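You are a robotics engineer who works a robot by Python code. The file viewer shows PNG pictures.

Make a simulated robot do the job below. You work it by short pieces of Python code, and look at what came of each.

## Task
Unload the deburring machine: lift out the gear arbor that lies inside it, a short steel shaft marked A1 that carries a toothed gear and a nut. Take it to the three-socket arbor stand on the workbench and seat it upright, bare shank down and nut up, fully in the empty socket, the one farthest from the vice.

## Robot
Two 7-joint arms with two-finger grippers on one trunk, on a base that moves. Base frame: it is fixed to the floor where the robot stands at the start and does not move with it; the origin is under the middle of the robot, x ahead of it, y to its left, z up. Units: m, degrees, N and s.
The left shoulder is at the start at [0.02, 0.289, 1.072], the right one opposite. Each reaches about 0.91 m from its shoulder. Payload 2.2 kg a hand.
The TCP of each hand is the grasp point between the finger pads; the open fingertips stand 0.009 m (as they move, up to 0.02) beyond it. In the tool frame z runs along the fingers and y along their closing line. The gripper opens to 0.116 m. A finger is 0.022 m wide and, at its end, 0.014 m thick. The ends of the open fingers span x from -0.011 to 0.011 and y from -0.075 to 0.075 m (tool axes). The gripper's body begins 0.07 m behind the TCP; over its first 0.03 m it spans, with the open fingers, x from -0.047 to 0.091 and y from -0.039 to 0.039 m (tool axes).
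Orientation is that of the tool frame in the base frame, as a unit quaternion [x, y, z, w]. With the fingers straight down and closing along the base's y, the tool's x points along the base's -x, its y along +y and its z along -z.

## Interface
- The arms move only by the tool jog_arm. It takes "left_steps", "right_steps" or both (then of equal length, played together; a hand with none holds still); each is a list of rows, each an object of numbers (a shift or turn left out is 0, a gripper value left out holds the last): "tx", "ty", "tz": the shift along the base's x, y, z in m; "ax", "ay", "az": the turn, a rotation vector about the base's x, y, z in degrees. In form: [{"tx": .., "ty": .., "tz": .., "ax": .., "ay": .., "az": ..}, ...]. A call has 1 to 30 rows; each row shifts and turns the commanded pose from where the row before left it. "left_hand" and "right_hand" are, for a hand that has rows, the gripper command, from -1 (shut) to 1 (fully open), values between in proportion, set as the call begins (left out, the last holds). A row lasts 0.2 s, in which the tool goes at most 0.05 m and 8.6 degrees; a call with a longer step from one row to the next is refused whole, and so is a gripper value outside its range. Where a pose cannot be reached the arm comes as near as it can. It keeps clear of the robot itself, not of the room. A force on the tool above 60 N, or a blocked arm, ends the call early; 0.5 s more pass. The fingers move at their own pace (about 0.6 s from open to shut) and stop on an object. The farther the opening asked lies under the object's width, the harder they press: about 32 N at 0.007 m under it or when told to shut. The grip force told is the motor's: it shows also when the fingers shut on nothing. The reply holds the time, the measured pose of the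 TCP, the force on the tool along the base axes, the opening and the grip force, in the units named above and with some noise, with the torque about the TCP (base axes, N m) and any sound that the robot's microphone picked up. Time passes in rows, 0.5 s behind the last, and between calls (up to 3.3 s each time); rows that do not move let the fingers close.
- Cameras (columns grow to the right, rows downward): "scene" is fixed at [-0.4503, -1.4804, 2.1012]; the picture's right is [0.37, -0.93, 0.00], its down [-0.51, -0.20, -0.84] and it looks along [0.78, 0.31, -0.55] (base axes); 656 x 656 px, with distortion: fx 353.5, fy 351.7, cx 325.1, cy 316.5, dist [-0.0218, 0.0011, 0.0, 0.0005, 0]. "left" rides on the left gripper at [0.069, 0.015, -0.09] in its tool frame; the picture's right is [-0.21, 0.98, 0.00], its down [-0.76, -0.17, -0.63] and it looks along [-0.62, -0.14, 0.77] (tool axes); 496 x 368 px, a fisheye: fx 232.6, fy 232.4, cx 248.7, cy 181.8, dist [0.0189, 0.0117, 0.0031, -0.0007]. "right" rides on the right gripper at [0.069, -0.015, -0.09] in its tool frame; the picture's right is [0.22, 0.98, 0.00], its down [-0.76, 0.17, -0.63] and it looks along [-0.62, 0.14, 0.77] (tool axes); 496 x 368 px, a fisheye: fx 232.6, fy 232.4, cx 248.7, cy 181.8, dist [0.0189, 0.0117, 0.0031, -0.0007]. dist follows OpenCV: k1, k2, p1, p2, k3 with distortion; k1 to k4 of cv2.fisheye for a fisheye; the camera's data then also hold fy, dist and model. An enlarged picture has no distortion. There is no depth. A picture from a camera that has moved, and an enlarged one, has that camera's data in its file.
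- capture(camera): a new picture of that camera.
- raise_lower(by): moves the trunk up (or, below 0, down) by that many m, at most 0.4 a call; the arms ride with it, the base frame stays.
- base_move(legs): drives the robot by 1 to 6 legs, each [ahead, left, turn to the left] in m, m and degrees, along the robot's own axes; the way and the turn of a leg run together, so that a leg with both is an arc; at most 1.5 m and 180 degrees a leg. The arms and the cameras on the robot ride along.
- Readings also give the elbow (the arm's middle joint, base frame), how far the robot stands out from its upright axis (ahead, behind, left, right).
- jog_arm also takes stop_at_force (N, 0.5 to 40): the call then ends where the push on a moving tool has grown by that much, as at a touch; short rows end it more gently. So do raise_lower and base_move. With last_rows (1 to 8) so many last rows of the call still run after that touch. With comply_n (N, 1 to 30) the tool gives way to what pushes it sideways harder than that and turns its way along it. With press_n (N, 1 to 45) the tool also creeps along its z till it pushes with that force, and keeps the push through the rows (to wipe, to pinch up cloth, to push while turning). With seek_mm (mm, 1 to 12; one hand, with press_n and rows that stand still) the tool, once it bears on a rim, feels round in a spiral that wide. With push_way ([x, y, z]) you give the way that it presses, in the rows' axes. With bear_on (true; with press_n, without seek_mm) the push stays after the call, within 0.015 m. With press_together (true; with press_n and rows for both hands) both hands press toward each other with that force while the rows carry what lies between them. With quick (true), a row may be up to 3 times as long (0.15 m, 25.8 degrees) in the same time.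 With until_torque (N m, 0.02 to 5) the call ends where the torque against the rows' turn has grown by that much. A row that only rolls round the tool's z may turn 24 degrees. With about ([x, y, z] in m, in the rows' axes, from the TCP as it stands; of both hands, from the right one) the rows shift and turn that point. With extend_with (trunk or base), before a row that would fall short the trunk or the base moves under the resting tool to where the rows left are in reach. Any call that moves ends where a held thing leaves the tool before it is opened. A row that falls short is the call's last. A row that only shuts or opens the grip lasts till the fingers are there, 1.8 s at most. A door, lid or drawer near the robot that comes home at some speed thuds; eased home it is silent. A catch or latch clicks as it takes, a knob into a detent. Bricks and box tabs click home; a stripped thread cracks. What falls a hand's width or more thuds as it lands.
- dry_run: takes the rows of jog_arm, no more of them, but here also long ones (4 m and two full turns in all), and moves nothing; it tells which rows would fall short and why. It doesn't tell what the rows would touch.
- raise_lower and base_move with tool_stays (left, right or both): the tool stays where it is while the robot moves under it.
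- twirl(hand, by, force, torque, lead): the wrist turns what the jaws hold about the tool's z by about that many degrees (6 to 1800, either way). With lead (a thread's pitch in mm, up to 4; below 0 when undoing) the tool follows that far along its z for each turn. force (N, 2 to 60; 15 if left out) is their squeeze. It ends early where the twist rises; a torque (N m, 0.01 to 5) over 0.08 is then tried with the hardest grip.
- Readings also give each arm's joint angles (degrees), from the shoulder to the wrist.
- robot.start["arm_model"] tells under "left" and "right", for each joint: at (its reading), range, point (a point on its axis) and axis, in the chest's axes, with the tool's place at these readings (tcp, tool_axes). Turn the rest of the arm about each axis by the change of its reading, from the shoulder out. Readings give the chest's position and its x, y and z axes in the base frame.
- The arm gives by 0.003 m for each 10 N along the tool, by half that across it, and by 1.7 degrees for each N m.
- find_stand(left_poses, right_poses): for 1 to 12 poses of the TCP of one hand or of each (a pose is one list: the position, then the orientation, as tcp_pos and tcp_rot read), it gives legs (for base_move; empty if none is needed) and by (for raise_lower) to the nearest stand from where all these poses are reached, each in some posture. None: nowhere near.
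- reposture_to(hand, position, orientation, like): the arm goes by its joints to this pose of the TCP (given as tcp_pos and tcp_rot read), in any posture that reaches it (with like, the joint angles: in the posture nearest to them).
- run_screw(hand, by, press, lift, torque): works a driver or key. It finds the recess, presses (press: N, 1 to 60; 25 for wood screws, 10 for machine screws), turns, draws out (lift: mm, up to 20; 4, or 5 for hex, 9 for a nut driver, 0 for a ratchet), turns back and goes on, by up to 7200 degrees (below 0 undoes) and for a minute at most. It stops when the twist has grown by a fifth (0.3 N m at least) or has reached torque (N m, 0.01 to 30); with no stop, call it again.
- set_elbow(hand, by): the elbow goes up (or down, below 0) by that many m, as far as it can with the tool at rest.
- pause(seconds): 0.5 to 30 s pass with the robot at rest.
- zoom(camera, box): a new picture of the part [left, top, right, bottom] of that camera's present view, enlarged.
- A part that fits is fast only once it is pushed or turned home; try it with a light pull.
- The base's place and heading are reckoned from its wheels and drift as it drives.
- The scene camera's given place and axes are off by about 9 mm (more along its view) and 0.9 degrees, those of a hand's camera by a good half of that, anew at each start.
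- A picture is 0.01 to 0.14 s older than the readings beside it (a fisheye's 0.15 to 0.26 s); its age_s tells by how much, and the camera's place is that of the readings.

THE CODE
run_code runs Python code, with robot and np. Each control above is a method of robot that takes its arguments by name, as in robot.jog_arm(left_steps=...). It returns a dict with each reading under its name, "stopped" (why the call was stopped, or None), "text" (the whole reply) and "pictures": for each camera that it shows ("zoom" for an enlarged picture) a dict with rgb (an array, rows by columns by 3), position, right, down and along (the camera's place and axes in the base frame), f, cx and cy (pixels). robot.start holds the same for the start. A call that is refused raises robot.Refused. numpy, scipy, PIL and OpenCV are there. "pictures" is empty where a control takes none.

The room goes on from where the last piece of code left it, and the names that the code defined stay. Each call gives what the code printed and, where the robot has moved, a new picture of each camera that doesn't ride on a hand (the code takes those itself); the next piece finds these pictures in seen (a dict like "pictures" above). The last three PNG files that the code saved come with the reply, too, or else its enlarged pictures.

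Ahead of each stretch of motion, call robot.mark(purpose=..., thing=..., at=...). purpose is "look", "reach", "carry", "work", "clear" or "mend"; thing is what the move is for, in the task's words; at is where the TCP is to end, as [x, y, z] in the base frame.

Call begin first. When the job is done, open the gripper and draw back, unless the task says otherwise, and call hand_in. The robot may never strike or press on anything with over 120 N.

Request:
begin()

```text
The code runs in /workdir/runs/start0.
t: 0.0
left_tcp_pos: [0.3293, -0.0023, 1.3513]
left_tcp_rot: [0.0, 1.0, 0.001, 0.0]
left_ft_force: [0.4, -0.6, 0.4]
left_torque: [-0.02, 0.0, 0.0]
left_grip_width: 0.1144
left_gripper_force: 0.1
left_joint angles: [165.5, -4.5, 54.6, 57.6, -9.8, -109.9, 50.8]
left_elbow: [0.1277, 0.235, 1.4164]
right_tcp_pos: [0.3628, -0.3045, 1.2984]
right_tcp_rot: [0.0, 1.0, 0.001, 0.0]
right_ft_force: [-0.3, -0.1, -0.5]
right_torque: [-0.03, -0.04, -0.02]
right_grip_width: 0.1144
right_gripper_force: 0.2
right_joint angles: [169.8, 33.3, 45.0, 86.4, -32.2, -107.9, 35.7]
right_elbow: [0.0982, -0.4691, 1.3802]
trunk travel left (down, up): [-0.215, 0.275]
robot x, y, heading: [0.0034, -0.0017, -0.0]
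stands out: [0.418, 0.275, 0.35, 0.558]
chest position: [0.0025, -0.0024, 1.0711]
chest axes: [[1.0, 0.0, -0.0025], [0.0, 1.0, 0.0021], [0.0025, -0.0021, 1.0]]
at 0 s; pictures: scene
```

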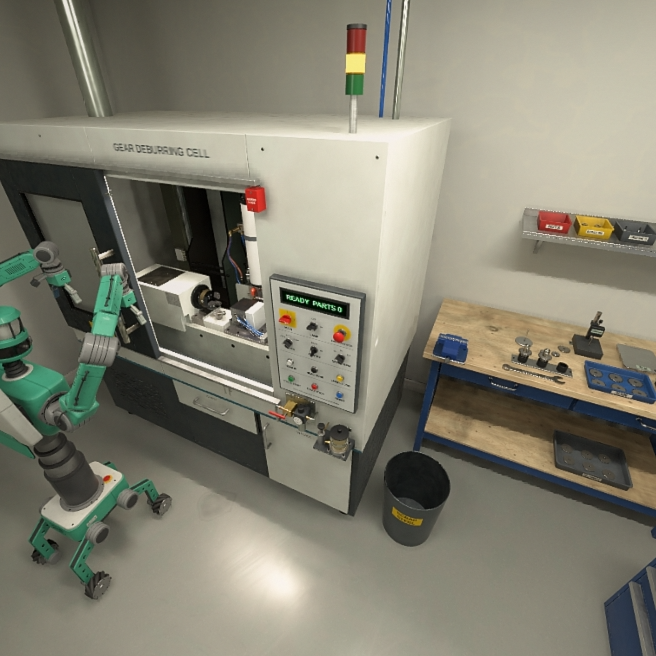

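```python
from PIL import Image
import json
def save(p,name):
    Image.fromarray(np.asarray(p['rgb']).astype(np.uint8)).save(name)
print(robot.start.keys())
print({k:v for k,v in robot.start['pictures']['scene'].items() if k!='rgb'})
print(robot.start['arm_model'])
z1=robot.zoom(camera='scene',box=[130,230,290,390])['pictures']['zoom']; save(z1,'z1.png')
z2=robot.zoom(camera='scene',box=[480,310,590,420])['pictures']['zoom']; save(z2,'z2.png')
z3=robot.zoom(camera='scene',box=[255,370,365,480])['pictures']['zoom']; save(z3,'z3.png')
print({k:v for k,v in z1.items() if k!='rgb'}, z1['rgb'].shape)
```

```text
dict_keys(['stopped', 'text', 't', 'left_tcp_pos', 'left_tcp_rot', 'left_ft_force', 'left_torque', 'left_grip_width', 'left_gripper_force', 'left_joint angles', 'left_elbow', 'right_tcp_pos', 'right_tcp_rot', 'right_ft_force', 'right_torque', 'right_grip_width', 'right_gripper_force', 'right_joint angles', 'right_elbow', 'trunk travel left (down, up)', 'robot x, y, heading', 'stands out', 'chest position', 'chest axes', 'pictures', 'arm_model'])
{'position': array([-0.4503, -1.4804,  2.1012]), 'right': array([ 0.3678, -0.9299,  0.    ]), 'down': array([-0.5088, -0.2012, -0.837 ]), 'along': array([ 0.7784,  0.3079, -0.5471]), 'f': 353.5, 'cx': 325.1, 'cy': 316.5, 'fy': 351.7, 'dist': array([-0.0218,  0.0011,  0.    ,  0.0005,  0.    ]), 'model': 'radial', 'age_s': 0.11}
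{'left': {'at': [165.48, -4.54, 54.61, 57.57, -9.84, -109.91, 50.8], 'range': [[-66.0, 170.0], [-23.0, 147.0], [-147.0, 147.0], [2.0, 144.0], [-164.0, 164.0], [-115.0, 115.0], [-172.0, 172.0]], 'point': [[0.0174, 0.2179, 0.0006], [0.0174, 0.2909, 0.0005], [0.0444, 0.2825, 0.1059], [0.1245, 0.2374, 0.3456], [0.1856, 0.1707, 0.4117], [0.3211, 0.0045, 0.4906], [0.3213, 0.0043, 0.4356]], 'axis': [[0.0, -1.0, 0.0021], [-0.9687, 0.0005, 0.2483], [-0.2475, 0.0771, -0.9658], [0.801, 0.577, -0.1592], [-0.5928, 0.7276, -0.3453], [-0.775, -0.632, -0.0012], [-0.0042, 0.0032, 1.0]], 'slides': [False, False, False, False, False, False, False], 'tcp': [0.3219, 0.0038, 0.2829], 'tool_axes': [[-1.0, 0.0001, -0.0042], [0.0001, 1.0, -0.0032], [0.0042, -0.0032, -1.0]]}, 'right': {'at': [169.83, 33.31, 44.98, 86.43, -32.21, -107.91, 35.67], 'range': [[-66.0, 170.0], [-23.0, 147.0], [-147.0, 147.0], [2.0, 144.0], [-164.0, 164.0], [-115.0, 115.0], [-172.0, 172.0]], 'point': [[0.0174, -0.2133, 0.0015], [0.0174, -0.2863, 0.0017], [0.0332, -0.3461, 0.0917], [0.0942, -0.467, 0.3097], [0.1802, -0.4255, 0.3681], [0.3566, -0.2984, 0.4387], [0.3567, -0.2985, 0.3837]], 'axis': [[0.0, -1.0, 0.0021], [0.9847, -0.0004, -0.1741], [0.1455, -0.5474, 0.8241], [-0.6285, 0.5922, 0.5043], [0.7717, 0.5561, 0.3087], [0.5838, -0.8119, 0.0031], [0.0027, -0.0018, -1.0]], 'slides': [False, False, False, False, False, False, False], 'tcp': [0.3571, -0.2988, 0.2311], 'tool_axes': [[-1.0, -0.0008, -0.0027], [-0.0008, 1.0, -0.0018], [0.0027, -0.0018, -1.0]]}}
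{'position': array([-0.4503, -1.4804,  2.1012]), 'right': array([ 0.3678, -0.9299,  0.    ]), 'down': array([-0.5088, -0.2012, -0.837 ]), 'along': array([ 0.7784,  0.3079, -0.5471]), 'f': 1429.7, 'cx': 797.0, 'cy': 354.7, 'age_s': 0.11} (656, 656, 3)
at 0 s; pictures: z1.png, z2.png, z3.png
```

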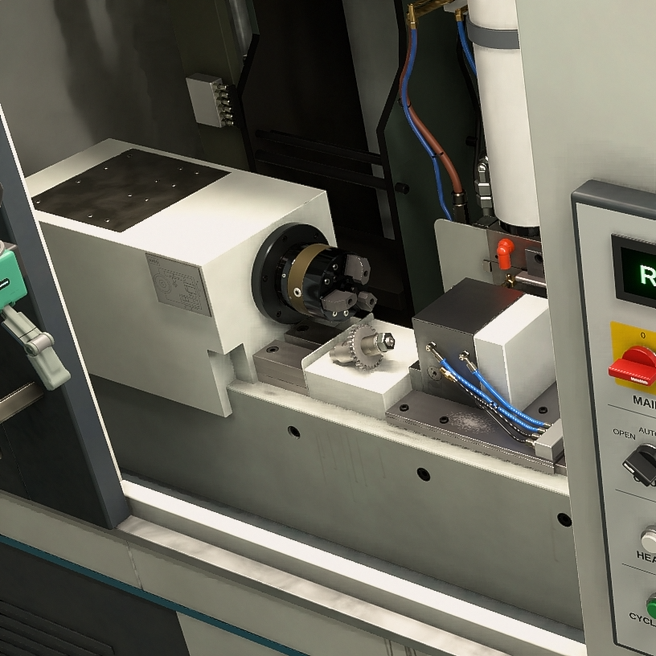

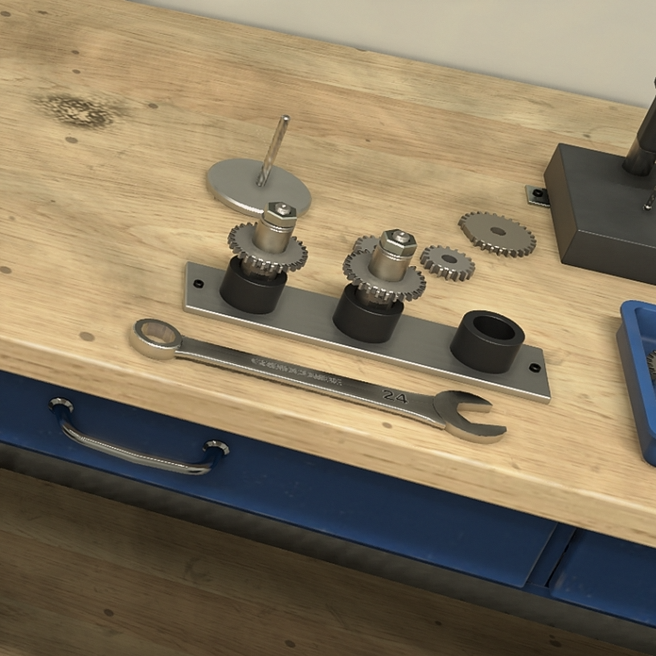

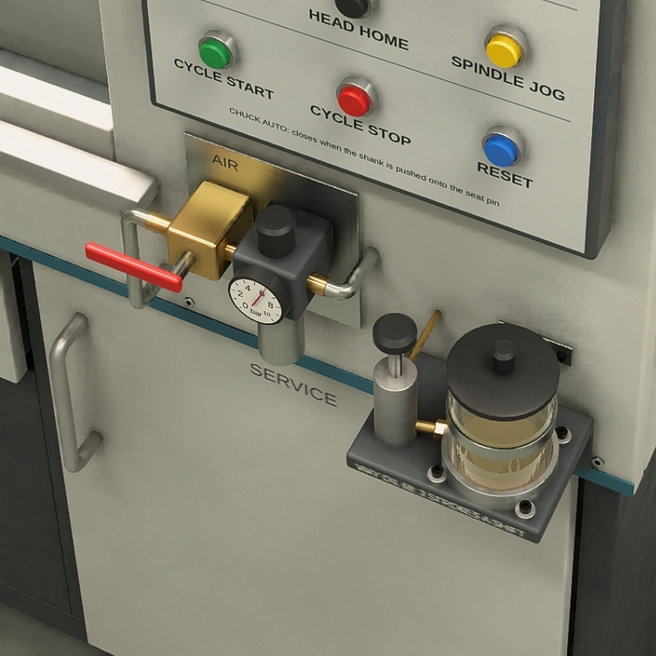

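```python
z1=robot.zoom(camera='scene',box=[195,290,245,340])['pictures']['zoom']; save(z1,'z1.png')
L=robot.capture(camera='left')['pictures']['left']; save(L,'l.png')
R=robot.capture(camera='right')['pictures']['right']; save(R,'r.png')
for p in (z1,L,R): print({k:v for k,v in p.items() if k!='rgb'})
```

```text
{'position': array([-0.4503, -1.4804,  2.1012]), 'right': array([ 0.3678, -0.9299,  0.    ]), 'down': array([-0.5088, -0.2012, -0.837 ]), 'along': array([ 0.7784,  0.3079, -0.5471]), 'f': 4592.9, 'cx': 1697.1, 'cy': 347.8, 'age_s': 0.11}
{'position': array([0.2596, 0.014 , 1.4432]), 'right': array([0.2147, 0.9767, 0.0011]), 'down': array([ 0.7568, -0.1671,  0.6319]), 'along': array([ 0.6173, -0.1348, -0.775 ]), 'f': 232.6, 'cx': 248.7, 'cy': 181.8, 'fy': 232.4, 'dist': array([ 0.0189,  0.0117,  0.0031, -0.0007]), 'model': 'fisheye', 'age_s': 0.225}
{'position': array([ 0.2935, -0.3207,  1.3904]), 'right': array([-0.2148,  0.9766,  0.0037]), 'down': array([0.7581, 0.1643, 0.6312]), 'along': array([ 0.6158,  0.1384, -0.7757]), 'f': 232.6, 'cx': 248.7, 'cy': 181.8, 'fy': 232.4, 'dist': array([ 0.0189,  0.0117,  0.0031, -0.0007]), 'model': 'fisheye', 'age_s': 0.165}
at 0 s; pictures: z1.png, l.png, r.png
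```

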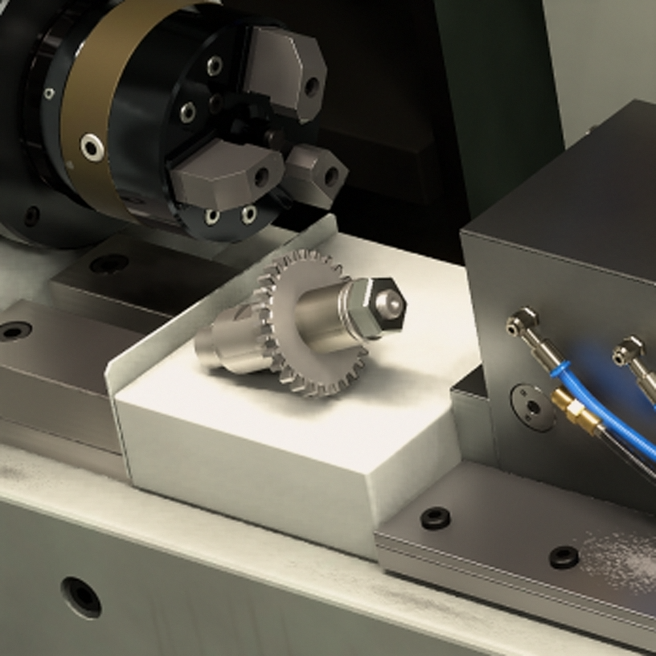

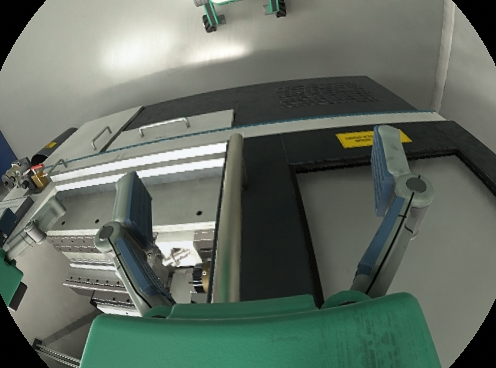

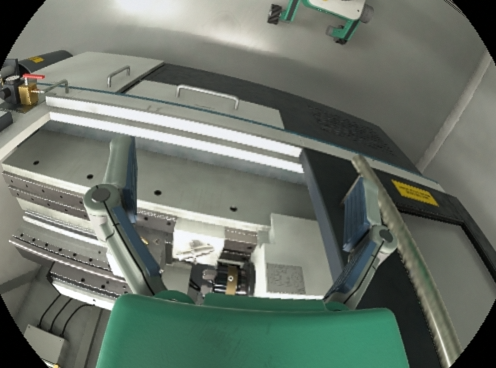

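```python
import cv2
def ray(p,u,v):
    f=p['f'];fy=p.get('fy',f)
    K=np.array([[f,0,p['cx']],[0,fy,p['cy']],[0,0,1.]])
    pt=np.array([[[u,v]]],float)
    m=p.get('model')
    if m=='fisheye': n=cv2.fisheye.undistortPoints(pt,K,np.array(p['dist'],float))[0,0]
    elif m=='radial': n=cv2.undistortPoints(pt,K,np.array(p['dist'],float))[0,0]
    else: n=np.array([(u-p['cx'])/f,(v-p['cy'])/fy])
    d=n[0]*np.array(p['right'])+n[1]*np.array(p['down'])+np.array(p['along'])
    return np.array(p['position'],float),d/np.linalg.norm(d)
def proj(p,X):
    X=np.atleast_2d(np.array(X,float))
    Rm=np.array([p['right'],p['down'],p['along']],float)
    c=(X-np.array(p['position']))@Rm.T
    f=p['f'];fy=p.get('fy',f)
    K=np.array([[f,0,p['cx']],[0,fy,p['cy']],[0,0,1.]])
    m=p.get('model')
    if m=='fisheye': uv=cv2.fisheye.projectPoints(c.reshape(-1,1,3),np.zeros(3),np.zeros(3),K,np.array(p['dist'],float))[0].reshape(-1,2)
    elif m=='radial': uv=cv2.projectPoints(c.reshape(-1,1,3),np.zeros(3),np.zeros(3),K,np.array(p['dist'],float))[0].reshape(-1,2)
    else: uv=np.c_[f*c[:,0]/c[:,2]+p['cx'],fy*c[:,1]/c[:,2]+p['cy']]
    return uv
def tri(*obs):
    A=np.zeros((3,3));b=np.zeros(3);rs=[]
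    for p,u,v in obs:
        o,d=ray(p,u,v);M=np.eye(3)-np.outer(d,d);A+=M;b+=M@o;rs.append((o,d))
    X=np.linalg.solve(A,b)
    return X,[float(np.linalg.norm(np.cross(X-o,d))) for o,d in rs]
def onplane(p,u,v,val,ax=2):
    o,d=ray(p,u,v);return o+d*(val-o[ax])/d[ax]
np.set_printoptions(precision=4,suppress=True)
S0=robot.start['pictures']['scene']; L0=L;R0=R; zs0=z1
zl0=robot.zoom(camera='left',box=[150,225,212,287])['pictures']['zoom']; save(zl0,'zl.png')
zr0=robot.zoom(camera='right',box=[165,215,235,285])['pictures']['zoom']; save(zr0,'zr.png')
for p in (zl0,zr0): print({k:v for k,v in p.items() if k!='rgb'},p['rgb'].shape)
```

```text
{'position': array([0.2596, 0.014 , 1.4432]), 'right': array([0.2147, 0.9767, 0.0011]), 'down': array([ 0.7568, -0.1671,  0.6319]), 'along': array([ 0.6173, -0.1348, -0.775 ]), 'f': 1521.4, 'cx': 737.6, 'cy': -288.6, 'age_s': 0.225} (496, 496, 3)
{'position': array([ 0.2935, -0.3207,  1.3904]), 'right': array([-0.2148,  0.9766,  0.0037]), 'down': array([0.7581, 0.1643, 0.6312]), 'along': array([ 0.6158,  0.1384, -0.7757]), 'f': 1413.4, 'cx': 573.5, 'cy': -203.8, 'age_s': 0.165} (496, 496, 3)
at 0 s; pictures: zl.png, zr.png
```

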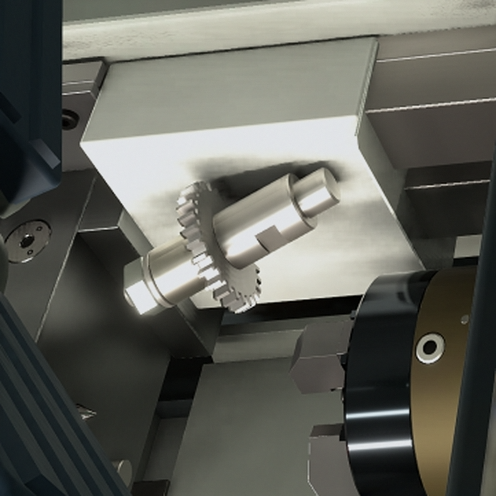

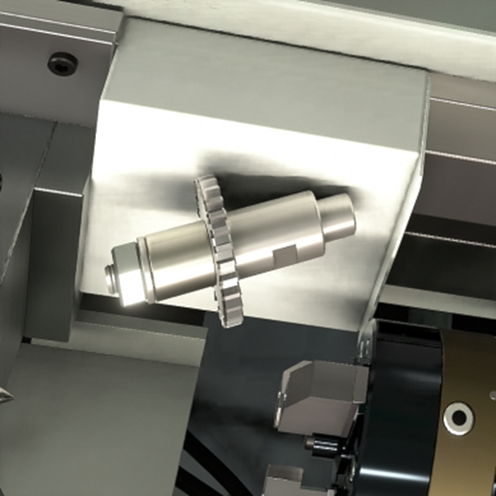

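```python
print('tray FR',tri((zs0,369,474),(zl0,81,143),(zr0,101,99)), tri((zl0,81,143),(zr0,101,99)))
print('tray FL',tri((zs0,118,398),(zl0,357,116),(zr0,419,151)), tri((zl0,357,116),(zr0,419,151)))
print('tray FR bottom',tri((zs0,377,563),(zl0,110,62),(zr0,127,17)), tri((zl0,110,62),(zr0,127,17)))
print('tray FL bottom',tri((zs0,133,485),(zl0,375,38),(zr0,427,70)), tri((zl0,375,38),(zr0,427,70)))
print('nut tip',tri((zs0,393,303),(zr0,108,280),(zl0,128,298)),tri((zr0,108,280),(zl0,128,298)))
print('shank end',tri((zs0,205,347),(zr0,351,214),(zl0,331,185)),tri((zr0,351,214),(zl0,331,185)))
print('gear c',tri((zs0,312,323),(zr0,219,251),(zl0,219,248)),tri((zr0,219,251),(zl0,219,248)))
print('bolt',tri((zs0,436,516),(zr0,62,65),(zl0,68,120)),tri((zr0,62,65),(zl0,68,120)))
print('chuck screw',tri((zs0,92,147),(zr0,459,417),(zl0,430,348)),tri((zr0,459,417),(zl0,430,348)))
```

```text
tray FR (array([ 0.7802, -0.4086,  1.0271]), [0.0061374502410187215, 0.0029926198602460113, 0.0033539145237640685]) (array([ 0.7755, -0.4074,  1.0268]), [0.00025613734946574435, 0.000256137349465689])
tray FL (array([ 0.7889, -0.2777,  1.0263]), [0.006436011004623683, 0.0026649776542586085, 0.0038302159658966024]) (array([ 0.7857, -0.2775,  1.0247]), [0.0006286908325714556, 0.0006286908325718847])
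tray FR bottom (array([ 0.7764, -0.4075,  0.9849]), [0.00574028829280893, 0.0035069999111879595, 0.00223767022047788]) (array([ 0.774 , -0.4073,  0.9832]), [0.0006250378055282652, 0.0006250378055283908])
tray FL bottom (array([ 0.7871, -0.2772,  0.9836]), [0.0059221367033523336, 0.002594349171947843, 0.003336940482266891]) (array([ 0.7858, -0.2775,  0.9808]), [0.00035461321244748976, 0.0003546132124474008])
nut tip (array([ 0.8316, -0.3939,  1.076 ]), [0.005978292238672892, 0.004141582613199651, 0.002512828266601305]) (array([ 0.8251, -0.3921,  1.0765]), [0.001100258230367279, 0.0011002582303669892])
shank end (array([ 0.821 , -0.3007,  1.0383]), [0.006003213079078618, 0.003240684476133112, 0.00278373160076483]) (array([ 0.8186, -0.3008,  1.0363]), [0.00026242466485080373, 0.0002624246648507407])
gear c (array([ 0.8282, -0.353 ,  1.0587]), [0.0057903112357110525, 0.0035263256255201715, 0.002684717764207893]) (array([ 0.8227, -0.3518,  1.0589]), [0.000590180644801213, 0.0005901806448010721])
bolt (array([ 0.7909, -0.4297,  1.0042]), [0.006359802587841871, 0.003086552628921437, 0.0033212856580653147]) (array([ 0.7874, -0.4291,  1.003 ]), [8.034358180408664e-05, 8.034358180461557e-05])
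chuck screw (array([ 0.8397, -0.2465,  1.1132]), [0.006626359149035145, 0.004208248650989264, 0.0025158536702469306]) (array([ 0.837 , -0.2469,  1.1109]), [0.0009579624480388504, 0.0009579624480386768])
at 0 s; pictures: none, as the robot has not moved
```

```python
zs1=robot.zoom(camera='scene',box=[185,260,285,360])['pictures']['zoom']; save(zs1,'z1.png')
zl1=robot.zoom(camera='left',box=[40,130,240,330])['pictures']['zoom']; save(zl1,'zl.png')
zr1=robot.zoom(camera='right',box=[110,180,250,320])['pictures']['zoom']; save(zr1,'zr.png')
```

```text
at 0 s; pictures: z1.png, zl.png, zr.png
```

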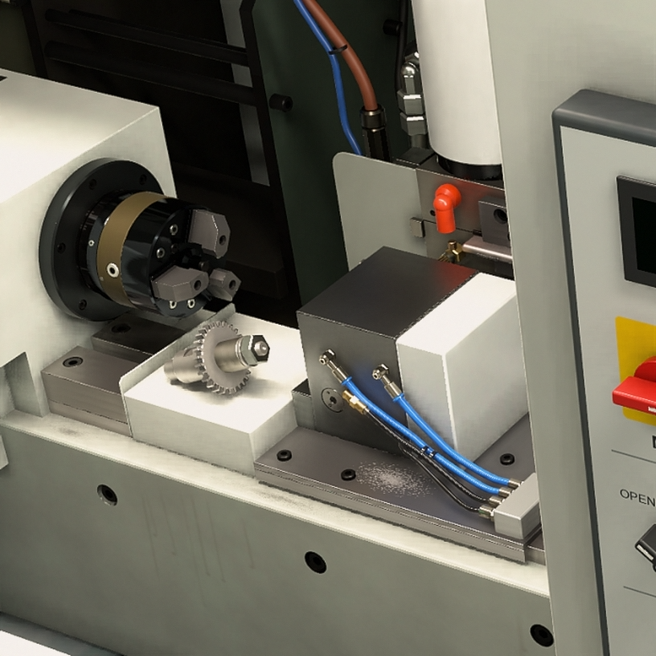

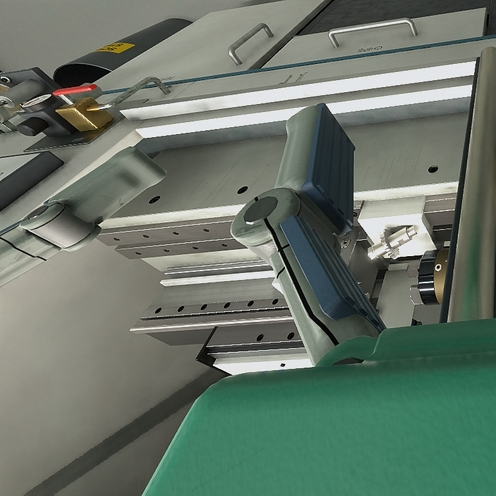

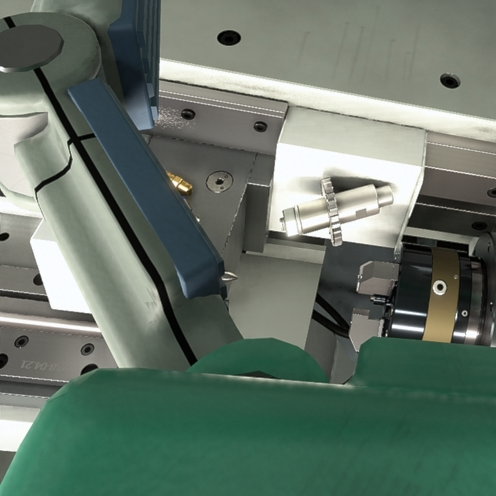

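```python
zs2=robot.zoom(camera='scene',box=[70,160,330,420])['pictures']['zoom']; save(zs2,'z1.png')
zs3=robot.zoom(camera='scene',box=[20,225,170,375])['pictures']['zoom']; save(zs3,'z2.png')
zs4=robot.zoom(camera='scene',box=[340,280,656,596])['pictures']['zoom']; save(zs4,'z3.png')
```

```text
at 0 s; pictures: z1.png, z2.png, z3.png
```

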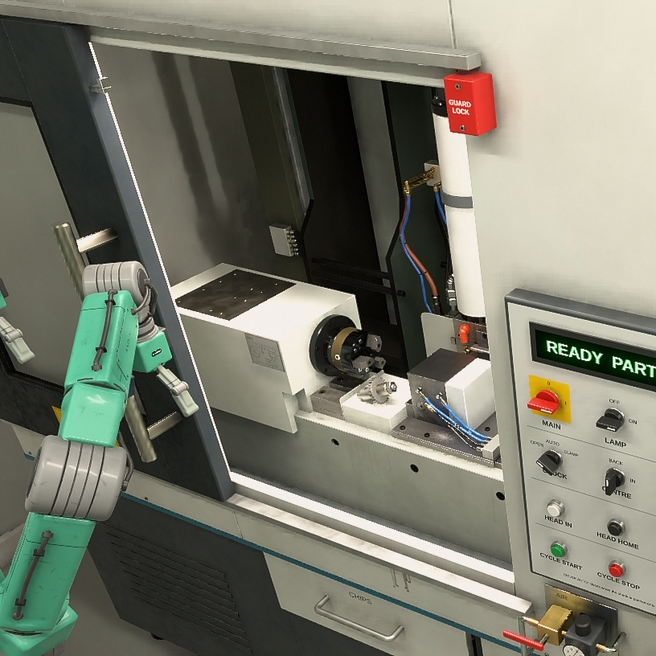

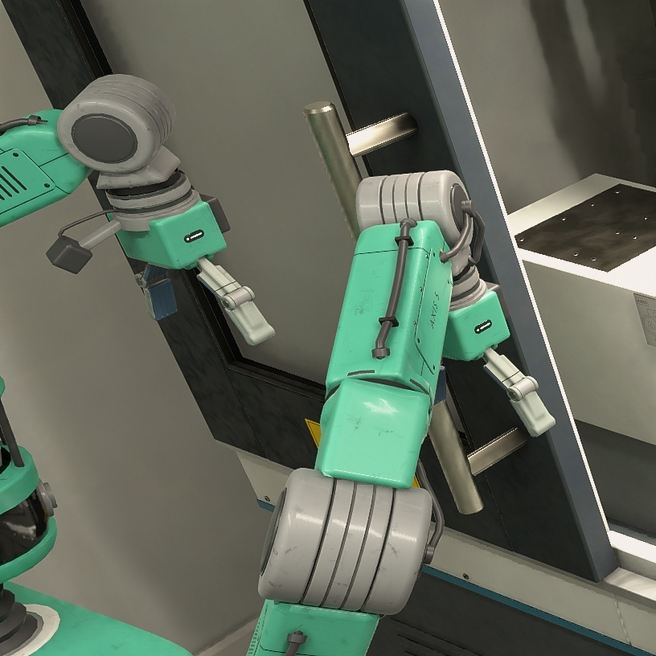

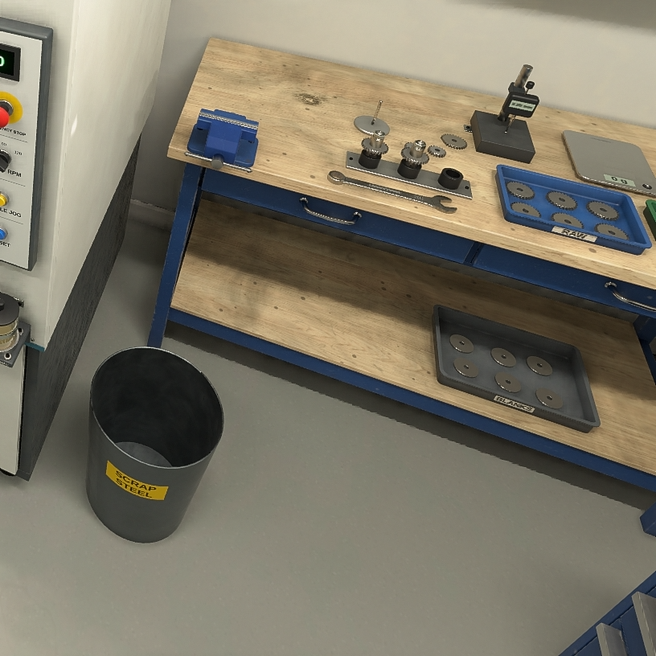

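```python
print('bench leg foot',onplane(zs4,155,350,0))
for h in (0.8,0.85,0.9,0.95):
    print(h,'bench FL',onplane(zs4,168,148,h),'FR',onplane(zs4,655,288,h),'BL',onplane(zs4,208,38,h),'socket',onplane(zs4,452,173,h+0.03),'leg top',onplane(zs4,192,166,h-0.04))
print('bin bottom front',onplane(zs4,130,541,0),'left',onplane(zs4,88,498,0),'right',onplane(zs4,186,510,0))
print('machine corner',onplane(zs4,25,478,0.0),onplane(S0,353,517,0.05))
print('cabinet',[onplane(S0,604,603,h) for h in (0,0.1,0.2)],[onplane(S0,650,560,h) for h in (0.3,0.6,0.9)])
print('robot wheels',onplane(S0,100,594,0),onplane(S0,163,513,0),onplane(S0,45,562,0))
# machine
print('bed holes',tri((zs1,107,494),(zr1,449,81)),tri((zs1,315,562),(zr1,229,38)))
print('tail plug',tri((zs1,332,401),(zr1,219,181)))
print('rail R',tri((zl1,122,112),(R0,45,101)), tri((zl1,137,131),(R0,50,116)))
print('door handle bottom',tri((L0,236,137),(R0,358,160)), tri((zs3,467,508),(R0,358,160)))
print('door edge bottom',tri((zs2,226,501),(R0,304,149)))
```

```text
bench leg foot [ 1.1792 -1.5087  0.    ]
0.8 bench FL [ 1.2508 -1.4218  0.8   ] FR [ 1.1467 -2.5399  0.8   ] BL [ 1.9478 -1.4616  0.8   ] socket [ 1.3859 -2.1541  0.83  ] leg top [ 1.2452 -1.4969  0.76  ]
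0.85 bench FL [ 1.1855 -1.424   0.85  ] FR [ 1.0853 -2.4992  0.85  ] BL [ 1.8557 -1.4623  0.85  ] socket [ 1.3136 -2.1276  0.88  ] leg top [ 1.182  -1.4963  0.81  ]
0.9 bench FL [ 1.1201 -1.4263  0.9   ] FR [ 1.0239 -2.4585  0.9   ] BL [ 1.7635 -1.463   0.9   ] socket [ 1.2414 -2.1011  0.93  ] leg top [ 1.1188 -1.4957  0.86  ]
0.95 bench FL [ 1.0547 -1.4285  0.95  ] FR [ 0.9626 -2.4178  0.95  ] BL [ 1.6714 -1.4638  0.95  ] socket [ 1.1692 -2.0746  0.98  ] leg top [ 1.0556 -1.4951  0.91  ]
bin bottom front [ 0.5568 -1.5439  0.    ] left [ 0.6239 -1.4119  0.    ] right [ 0.6932 -1.6743  0.    ]
machine corner [ 0.611  -1.2288  0.    ] [ 0.5785 -1.2437  0.05  ]
cabinet [array([ 0.6451, -2.5139,  0.    ]), array([ 0.593 , -2.4647,  0.1   ]), array([ 0.5408, -2.4155,  0.2   ])] [array([ 0.753 , -2.6047,  0.3   ]), array([ 0.5526, -2.4174,  0.6   ]), array([ 0.3521, -2.2302,  0.9   ])]
robot wheels [-0.231  -0.1885  0.    ] [ 0.2086 -0.1915  0.    ] [-0.2393  0.2061  0.    ]
bed holes (array([ 0.7603, -0.2611,  0.9416]), [0.004426122681622082, 0.004426122681622227]) (array([ 0.7498, -0.4759,  0.9383]), [0.004031416148619702, 0.004031416148619701])
tail plug (array([ 0.8309, -0.4561,  1.0409]), [0.004353100767868271, 0.00435310076786812])
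rail R (array([ 0.5222, -0.8408,  0.8872]), [0.007446132055705935, 0.007446132055706206]) (array([ 0.5466, -0.7907,  0.9285]), [0.005894943932081936, 0.005894943932082079])
door handle bottom (array([ 0.4736, -0.0579,  1.0316]), [0.0038055748276240955, 0.0038055748276243006]) (array([ 0.4604, -0.0796,  1.0635]), [0.001163873135314419, 0.0011638731353145078])
door edge bottom (array([ 0.5626, -0.1151,  0.8832]), [0.0032490211584507564, 0.0032490211584508704])
at 0 s; pictures: none, as the robot has not moved
```

```python
from scipy.spatial.transform import Rotation as Rot
from scipy.optimize import least_squares
pairs=[((369,474),(81,143),(101,99)),((118,398),(357,116),(419,151)),((377,563),(110,62),(127,17)),((133,485),(375,38),(427,70)),((436,516),(68,120),(62,65)),((92,147),(430,348),(459,417))]
A=[];B=[]
for s,l,r in pairs:
    X,_=tri((zl0,*l),(zr0,*r));o,d=ray(zs0,*s);A.append(d);B.append((X-o)/np.linalg.norm(X-o))
w=np.mean([np.cross(a,b) for a,b in zip(A,B)],0);print(np.degrees(w))
def adj(p,w,t=np.zeros(3)):
    q=dict(p);Rm=Rot.from_rotvec(w)
    for k in('right','down','along'):q[k]=Rm.apply(np.array(p[k]))
    q['position']=np.array(p['position'])+t
    return q
a1=adj(zs1,w);a0=adj(zs0,w);a2=adj(zs2,w);aS=adj(S0,w);a3=adj(zs3,w)
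plug=tri((a1,332,401),(zr1,219,181));print('plug',plug, tri((zl0,27,241),(zr1,219,181)))
print('holes',tri((a1,107,494),(zr1,449,81)),tri((a1,315,562),(zr1,229,38)))
yaw=np.radians(-4.7);mx=np.array([np.cos(yaw),np.sin(yaw),0]);my=np.array([-np.sin(yaw),np.cos(yaw),0])
def onpl(p,u,v,P,n):
    o,d=ray(p,u,v);return o+d*np.dot(np.array(P)-o,n)/np.dot(d,n)
c=onpl(a1,297,312,plug[0],mx);print('tail top FL',c,'FR',onpl(a1,442,354,plug[0],mx),'BL',onplane(a1,384,246,c[2]))
print('fitting',onpl(a1,328,355,plug[0],mx),onpl(a1,323,361,plug[0]-0.015*mx,mx))
print('pin',tri((a0,274,137),(zr0,308,442)))
print('jaw front',tri((a0,262,177),(zr0,268,490)))
print('jaw low',tri((a0,331,176),(zr0,279,397),(zl0,295,358)))
print('door edge bottom',tri((a2,226,501),(R0,304,149)))
hb=tri((a3,467,508),(R0,358,160),(L0,236,137));print('handle bottom',hb)
print('handle top',onpl(a3,318,106,hb[0],mx))
F=np.array([0.58,-0.115,0.9])
for n,(u,v) in dict(openBR=(513,580),openTR=(468,85),openTL=(92,42),panelTL=(505,296)).items(): print(n,onpl(a2,u,v,F,mx))
zf1=robot.zoom(camera='right',box=[65,125,175,235])['pictures']['zoom']; save(zf1,'z1.png')
zf2=robot.zoom(camera='right',box=[310,165,420,275])['pictures']['zoom']; save(zf2,'z2.png')
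zc=robot.zoom(camera='scene',box=[516,516,656,656])['pictures']['zoom']; save(zc,'z3.png')
```

```text
[-0.104   0.2202  0.1119]
plug (array([ 0.826 , -0.4561,  1.0388]), [9.064039649612623e-05, 9.064039649612552e-05]) (array([ 0.8238, -0.4555,  1.041 ]), [0.00048585116028377647, 0.0004858511602841287])
holes (array([ 0.7567, -0.261 ,  0.9384]), [0.0004201106073685198, 0.00042011060736861624]) (array([ 0.7465, -0.4758,  0.9351]), [0.0005192999402566996, 0.0005192999402567892])
tail top FL [ 0.8278 -0.4349  1.1192] FR [ 0.816  -0.5774  1.1201] BL [ 0.9442 -0.4422  1.1192]
fitting [ 0.8257 -0.4601  1.0851] [ 0.8101 -0.4666  1.0903]
pin (array([ 0.8805, -0.3031,  1.1049]), [0.00021736757308259624, 0.00021736757308278432])
jaw front (array([ 0.8492, -0.3209,  1.1242]), [0.01483108070124661, 0.014831080701246944])
jaw low (array([ 0.8784, -0.3253,  1.0887]), [0.004933015258317696, 0.0074187409815398, 0.005958747966316026])
door edge bottom (array([ 0.5647, -0.1091,  0.8712]), [0.000906686137066697, 0.0009066861370665547])
handle bottom (array([ 0.4699, -0.0577,  1.0379]), [0.0035567996593278495, 0.005896284673324931, 0.0035185556660832814])
handle top [ 0.4691 -0.0666  1.5364]
openBR [ 0.5203 -0.8416  0.9488]
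openTR [ 0.5188 -0.859   1.8221]
openTL [ 0.5779 -0.141   1.8084]
panelTL [ 0.5167 -0.8845  1.5326]
at 0 s; pictures: z1.png, z2.png, z3.png
```

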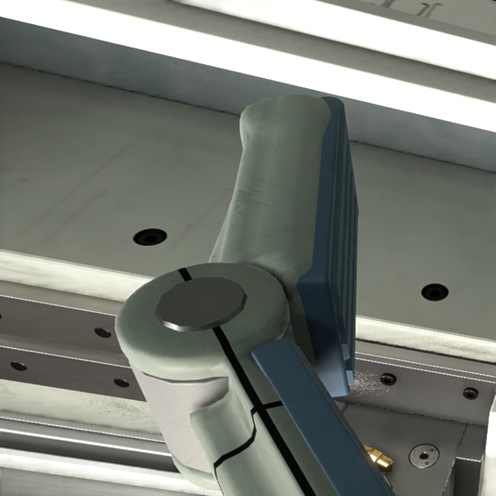

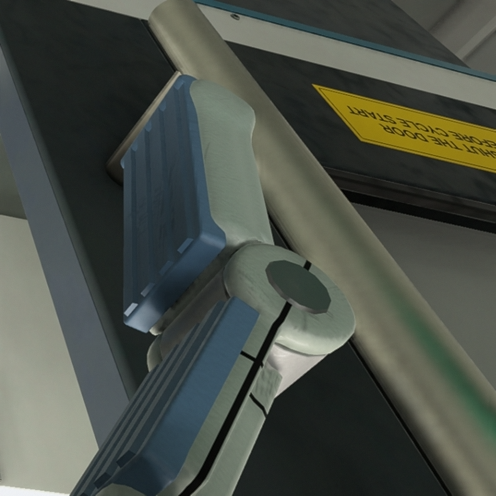

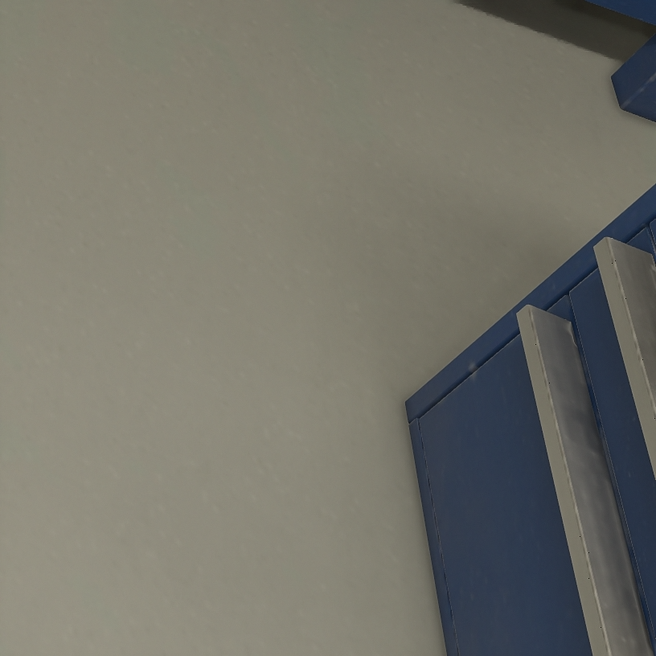

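```python
AM=robot.start['arm_model']
def fk(q,hand='right',chest=(0.0025,-0.0024,1.0711),cax=None,pts=False):
    m=AM[hand];Rm=np.eye(3);t=np.zeros(3);P=[]
    for i in range(7):
        ax=np.array(m['axis'][i]);ax=ax/np.linalg.norm(ax);p=np.array(m['point'][i])
        P.append(Rm@p+t)
        Ri=Rot.from_rotvec(ax*np.radians(q[i]-m['at'][i])).as_matrix()
        t=t+Rm@(p-Ri@p);Rm=Rm@Ri
    C=np.eye(3) if cax is None else np.array(cax).T
    pos=C@(Rm@np.array(m['tcp'])+t)+chest;Rt=C@Rm@np.array(m['tool_axes']).T
    if pts:return pos,Rt,np.array(P)@C.T+chest
    return pos,Rt
def ik(pos,Rt,q0,chest,cax=None,hand='right'):
    rg=np.array(AM[hand]['range']);q0=np.clip(q0,rg[:,0]+.01,rg[:,1]-.01)
    def f(q):
        p,Rq=fk(q,hand,chest,cax)
        return np.r_[(p-pos)*1000,np.degrees(Rot.from_matrix(Rq@Rt.T).as_rotvec())*3,(q-q0)*0.02]
    r=least_squares(f,q0,bounds=(rg[:,0],rg[:,1]));return r.x,np.linalg.norm(r.fun[:6])
def unit(v):v=np.array(v,float);return v/np.linalg.norm(v)
def graspR(a,theta,roll):
    c=unit(np.cross([0,0,1.],a))
    y=Rot.from_rotvec(a*np.radians(roll)).apply(c)
    n=np.cross(y,a)
    z=-np.cos(np.radians(theta))*a+np.sin(np.radians(theta))*n
    return np.c_[np.cross(y,z),y,z]
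E0=np.array([0.8186,-0.3008,1.0363]);N0=np.array([0.8251,-0.3921,1.0765]);a=unit(N0-E0)
Rg=graspR(a,52,18);print(Rg)
G=E0+a*0.079-Rg[:,2]*0.007;print(G)
for nm,pt in dict(b1=(-.047,.039,-.07),b2=(-.047,-.039,-.07),b3=(.091,.039,-.07),b4=(.091,-.039,-.07),box=(-.075,.025,-.10),t1=(.011,.045,.019),t2=(-.011,.045,.019),t3=(.011,-.045,.019),t4=(-.011,-.045,.019),kn=(.015,.055,-.03)).items():print(nm,G+Rg@np.array(pt))
def interp(p0,R0_,p1,R1,n):
    w=Rot.from_matrix(R1@R0_.T).as_rotvec()
    return [(p0+(p1-p0)*s,Rot.from_rotvec(w*s).as_matrix()@R0_) for s in np.arange(1,n+1)/n]
sh=np.array([0.16,-0.33,0]);chest=np.array(robot.start['chest position'])+sh
q=np.array(robot.start['right_joint angles']);p0,Rs=fk(q,chest=chest)
P1=G-Rg[:,2]*0.14
for p,Rm in interp(p0,Rs,P1,Rg,8)+interp(P1,Rg,G,Rg,3):
    q,e=ik(p,Rm,q,chest);print(p,q.round(0),round(e,2),fk(q,chest=chest,pts=True)[2][3])
print(robot.find_stand(right_poses=[list(P1)+list(Rot.from_matrix(Rg).as_quat()),list(G)+list(Rot.from_matrix(Rg).as_quat())])['text'])
```

```text
[[-0.2577  0.9398  0.2243]
 [ 0.941   0.1915  0.279 ]
 [ 0.2192  0.2829 -0.9338]]
[ 0.8222 -0.3749  1.0746]
b1 [ 0.8552 -0.4312  1.1407]
b2 [ 0.7819 -0.4461  1.1186]
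b3 [ 0.8197 -0.3013  1.171 ]
b4 [ 0.7464 -0.3163  1.1489]
box [ 0.8426 -0.4686  1.1586]
t1 [ 0.8659 -0.3506  1.072 ]
t2 [ 0.8716 -0.3713  1.0672]
t3 [ 0.7813 -0.3679  1.0465]
t4 [ 0.787  -0.3886  1.0417]
kn [ 0.8633 -0.3586  1.1215]
[ 0.5536 -0.6039  1.2901] [ 166.   29.   43.   83.  -29. -103.   44.] 0.0 [ 0.2788 -0.7776  1.3865]
[ 0.5875 -0.5768  1.278 ] [163.  25.  42.  80. -27. -98.  52.] 0.0 [ 0.3015 -0.7551  1.3891]
[ 0.6214 -0.5496  1.2659] [159.  21.  41.  76. -24. -94.  60.] 0.0 [ 0.3244 -0.732   1.3886]
[ 0.6553 -0.5225  1.2538] [156.  17.  40.  72. -21. -89.  68.] 0.0 [ 0.3474 -0.7081  1.3849]
[ 0.6891 -0.4954  1.2417] [152.  13.  39.  67. -19. -86.  76.] 0.0 [ 0.3702 -0.6832  1.3778]
[ 0.723  -0.4682  1.2296] [148.   9.  37.  61. -16. -82.  84.] 0.0 [ 0.3931 -0.657   1.3669]
[ 0.7569 -0.4411  1.2174] [144.   5.  36.  55. -14. -80.  92.] 0.0 [ 0.416  -0.6292  1.3513]
[ 0.7908 -0.414   1.2053] [139.  -0.  35.  46. -13. -78. 101.] 0.0 [ 0.4396 -0.599   1.3289]
[ 0.8012 -0.4009  1.1618] [136.  -1.  34.  50. -13. -72. 101.] 0.0 [ 0.4486 -0.5961  1.3192]
[ 0.8117 -0.3879  1.1182] [134.  -2.  34.  53. -14. -67. 102.] 0.0 [ 0.4602 -0.5901  1.3053]
[ 0.8222 -0.3749  1.0746] [130.  -3.  33.  53. -14. -63. 102.] 0.0 [ 0.4733 -0.5817  1.2872]
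legs: [[0.225, -0.075, 0.0]]
by: 0.1
at 0 s; pictures: scene
```

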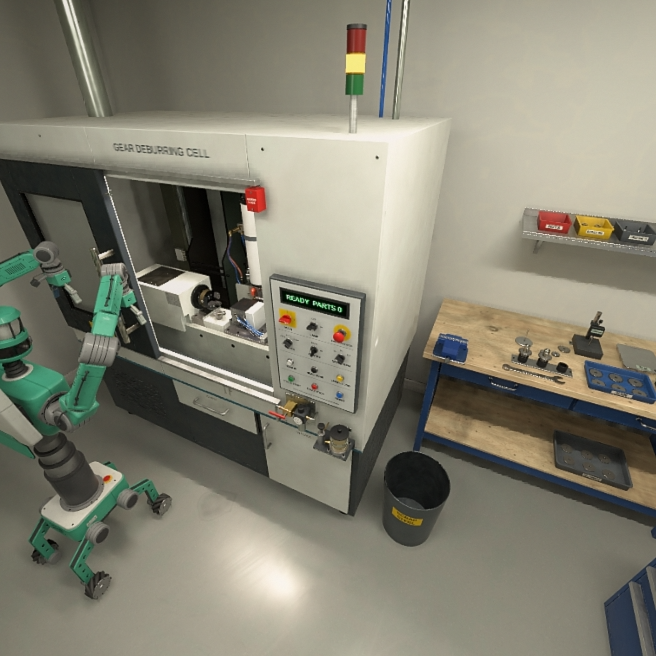

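```python
robot.mark(purpose='reach',thing='gear arbor A1',at=[float(x) for x in G])
r=robot.base_move(legs=[[0.01,-0.18,0],[0.16,-0.15,0]])
print(r['text'])
R1=robot.capture(camera='right')['pictures']['right']; save(R1,'r.png')
L1=robot.capture(camera='left')['pictures']['left']; save(L1,'l.png')
st1=r
```

```text
t: 3.4
left_tcp_pos: [0.4961, -0.3297, 1.3509]
left_tcp_rot: [-0.001, 1.0, 0.002, 0.0]
left_ft_force: [0.4, -0.7, 1.0]
left_torque: [0.02, -0.04, 0.01]
left_grip_width: 0.1144
left_gripper_force: 0.1
left_joint angles: [165.5, -4.7, 54.6, 57.5, -9.8, -110.0, 50.8]
left_elbow: [0.2946, -0.0952, 1.4198]
right_tcp_pos: [0.5303, -0.633, 1.2986]
right_tcp_rot: [-0.002, 1.0, 0.003, -0.002]
right_ft_force: [0.8, 1.0, 0.2]
right_torque: [0.03, -0.02, -0.02]
right_grip_width: 0.1144
right_gripper_force: 0.1
right_joint angles: [169.8, 33.4, 45.0, 86.4, -32.2, -107.9, 35.6]
right_elbow: [0.2655, -0.7968, 1.3822]
trunk travel left (down, up): [-0.215, 0.275]
robot x, y, heading: [0.1674, -0.3245, -0.2]
stands out: [0.418, 0.308, 0.349, 0.559]
chest position: [0.1694, -0.3301, 1.0711]
chest axes: [[1.0, 0.0022, -0.0022], [-0.0022, 1.0, 0.0028], [0.0022, -0.0028, 1.0]]
at 3 s; pictures: scene, r.png, l.png
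```

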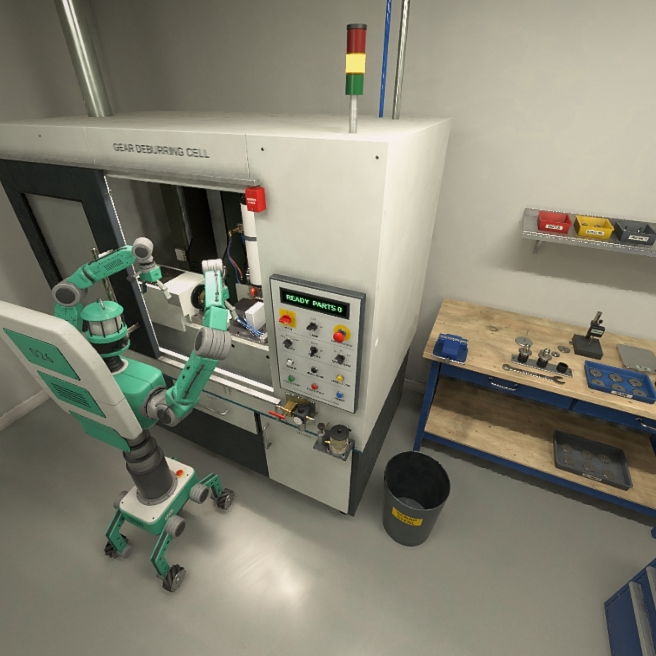

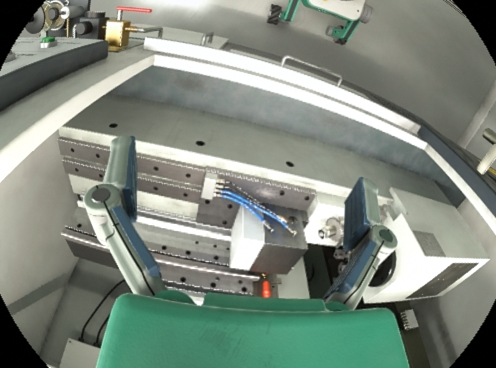

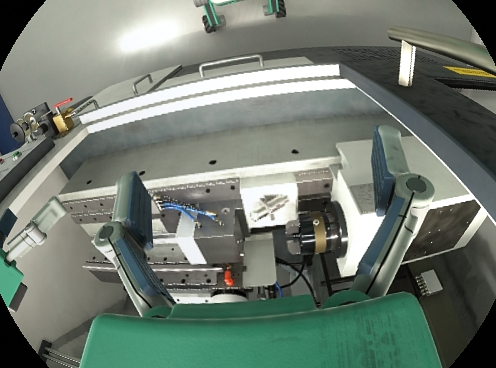

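```python
zl2=robot.zoom(camera='left',box=[215,165,305,255])['pictures']['zoom']; save(zl2,'zl.png')
zr2=robot.zoom(camera='right',box=[280,185,360,265])['pictures']['zoom']; save(zr2,'zr.png')
zl3=robot.zoom(camera='left',box=[170,170,330,330])['pictures']['zoom']; save(zl3,'z3.png')
def pose(r,h='right'):return np.array(r[h+'_tcp_pos'],float),Rot.from_quat(r[h+'_tcp_rot']).as_matrix()
def rows(p0,R0_,poses):
    out=[]
    for p,Rm in poses:
        d=p-p0;w=np.degrees(Rot.from_matrix(Rm@R0_.T).as_rotvec())
        out.append(dict(tx=float(d[0]),ty=float(d[1]),tz=float(d[2]),ax=float(w[0]),ay=float(w[1]),az=float(w[2])));p0,R0_=p,Rm
    return out
p0,Rs=pose(st1)
P1=G-Rg[:,2]*0.11
path=interp(p0,Rs,P1,Rg,12)+interp(P1,Rg,G,Rg,3)
print(robot.dry_run(right_steps=rows(p0,Rs,path))['text'])
```

```text
every row is in reach
at 3 s; pictures: scene, zl.png, zr.png, z3.png
```

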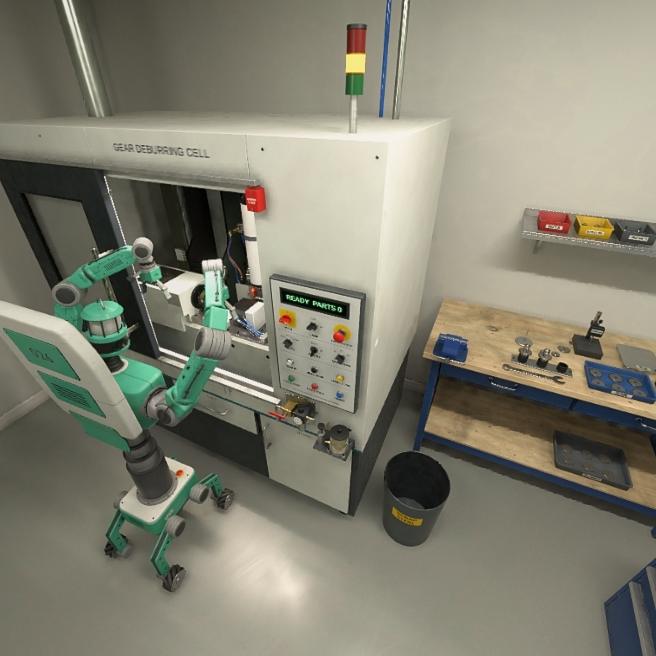

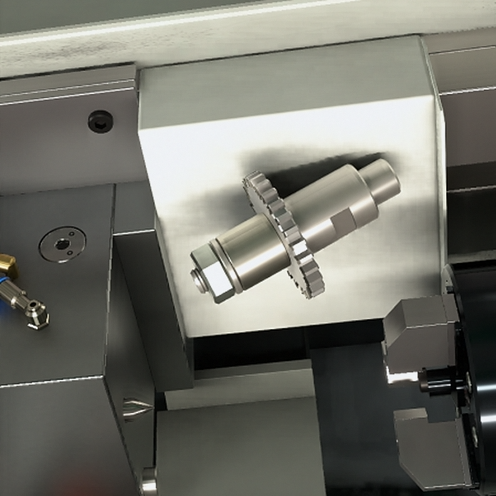

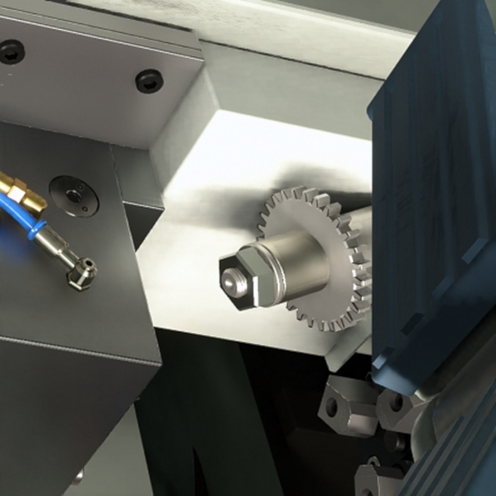

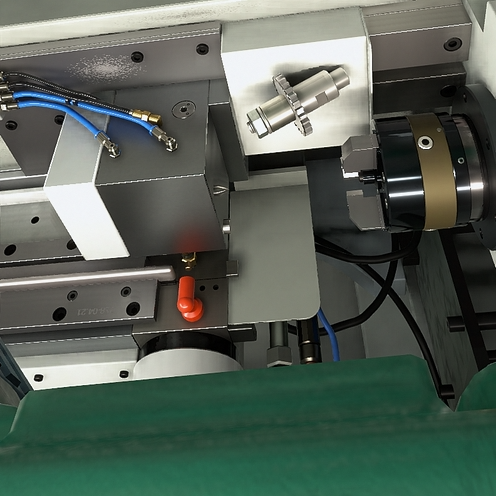

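```python
print('tray FR',tri((zl2,139,130),(zr2,219,109)))
print('bolt',tri((zl2,100,122),(zr2,149,82)))
print('plug',tri((zl2,62,244),(zr2,73,196)))
print('tail top FL',tri((zl2,104,376),(zr2,162,364)))
print('nut tip',tri((zl2,197,282),(zr2,230,283)))
print('fitting',tri((zl2,34,306),(zr2,89,265)))
print('red nozzle',tri((zl3,187,305),(a1,445,197)))
print('cyl bottom',tri((zl3,185,348),(a1,445,160)))
```

```text
tray FR (array([ 0.7799, -0.4097,  1.0217]), [9.07537983136576e-06, 9.07537983146077e-06])
bolt (array([ 0.7901, -0.4318,  0.9993]), [0.0002696349514432844, 0.0002696349514435391])
plug (array([ 0.8292, -0.4589,  1.0363]), [0.00016344257140757216, 0.00016344257140779245])
tail top FL (array([ 0.8318, -0.4352,  1.1149]), [0.0007469533172752913, 0.0007469533172755371])
nut tip (array([ 0.8325, -0.3945,  1.0695]), [0.0005233298118234827, 0.0005233298118238033])
fitting (array([ 0.8169, -0.4646,  1.0838]), [0.0003768697656757896, 0.00037686976567595086])
red nozzle (array([ 0.9758, -0.4873,  1.1571]), [0.0019941003118749395, 0.001994100311874622])
cyl bottom (array([ 0.9813, -0.4887,  1.1925]), [0.0003295356412370491, 0.0003295356412366884])
at 3 s; pictures: none, as the robot has not moved
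```

```python
def bez(P,s):
    P=[np.array(p,float) for p in P]
    while len(P)>1:P=[(1-s)*x+s*y for x,y in zip(P[:-1],P[1:])]
    return P[0]
def slerp(Ra,Rb,s):return Rot.from_rotvec(Rot.from_matrix(Rb@Ra.T).as_rotvec()*s).as_matrix()@Ra
def chk(rw):
    return max(np.linalg.norm([x['tx'],x['ty'],x['tz']]) for x in rw),max(np.linalg.norm([x['ax'],x['ay'],x['az']]) for x in rw)
G=G+np.array([0.005,-0.0025,-0.005])
P1=G-Rg[:,2]*0.10
n=14
path=[(bez([p0,P1-Rg[:,2]*0.11,P1],s),slerp(Rs,Rg,min(1,s*n/12))) for s in np.arange(1,n+1)/n]
rw=rows(p0,Rs,path);print(chk(rw))
robot.mark(purpose='reach',thing='gear arbor A1',at=[float(x) for x in G])
st2=robot.jog_arm(right_steps=rw,right_hand=0.0);print(st2['text'])
cmd=(P1.copy(),Rg.copy());print(P1,Rot.from_matrix(Rg).as_quat())
R2=robot.capture(camera='right')['pictures']['right']; save(R2,'r.png')
L2=robot.capture(camera='left')['pictures']['left']; save(L2,'l.png')
```

```text
(np.float64(0.04430831650623495), np.float64(6.590301427555477))
t: 7.2
left_tcp_pos: [0.4957, -0.3283, 1.3509]
left_tcp_rot: [-0.001, 1.0, 0.001, 0.0]
left_ft_force: [-0.1, 0.2, -1.4]
left_torque: [0.0, -0.04, 0.01]
left_grip_width: 0.1144
left_gripper_force: 0.0
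left_joint angles: [165.6, -4.7, 54.7, 57.7, -9.7, -109.9, 51.0]
left_elbow: [0.2966, -0.0929, 1.4152]
right_tcp_pos: [0.8037, -0.4044, 1.165]
right_tcp_rot: [0.609, 0.773, 0.18, 0.0]
right_ft_force: [-0.8, 0.2, -0.9]
right_torque: [0.03, -0.02, 0.0]
right_grip_width: 0.0567
right_gripper_force: 0.0
right_joint angles: [138.8, -0.1, 32.9, 52.8, -11.6, -72.0, 100.9]
right_elbow: [0.4484, -0.5964, 1.3302]
right joints allow a turn about the tool's z of: [90.0, -290.0]
trunk travel left (down, up): [-0.215, 0.275]
robot x, y, heading: [0.1714, -0.3292, 0.1]
stands out: [0.683, 0.308, 0.352, 0.357]
chest position: [0.1717, -0.3277, 1.071]
chest axes: [[1.0, 0.0023, -0.0034], [-0.0023, 1.0, 0.0006], [0.0034, -0.0006, 1.0]]
[ 0.8047 -0.4053  1.163 ] [0.6092 0.7718 0.182  0.0016]
at 7 s; pictures: scene, r.png, l.png
```

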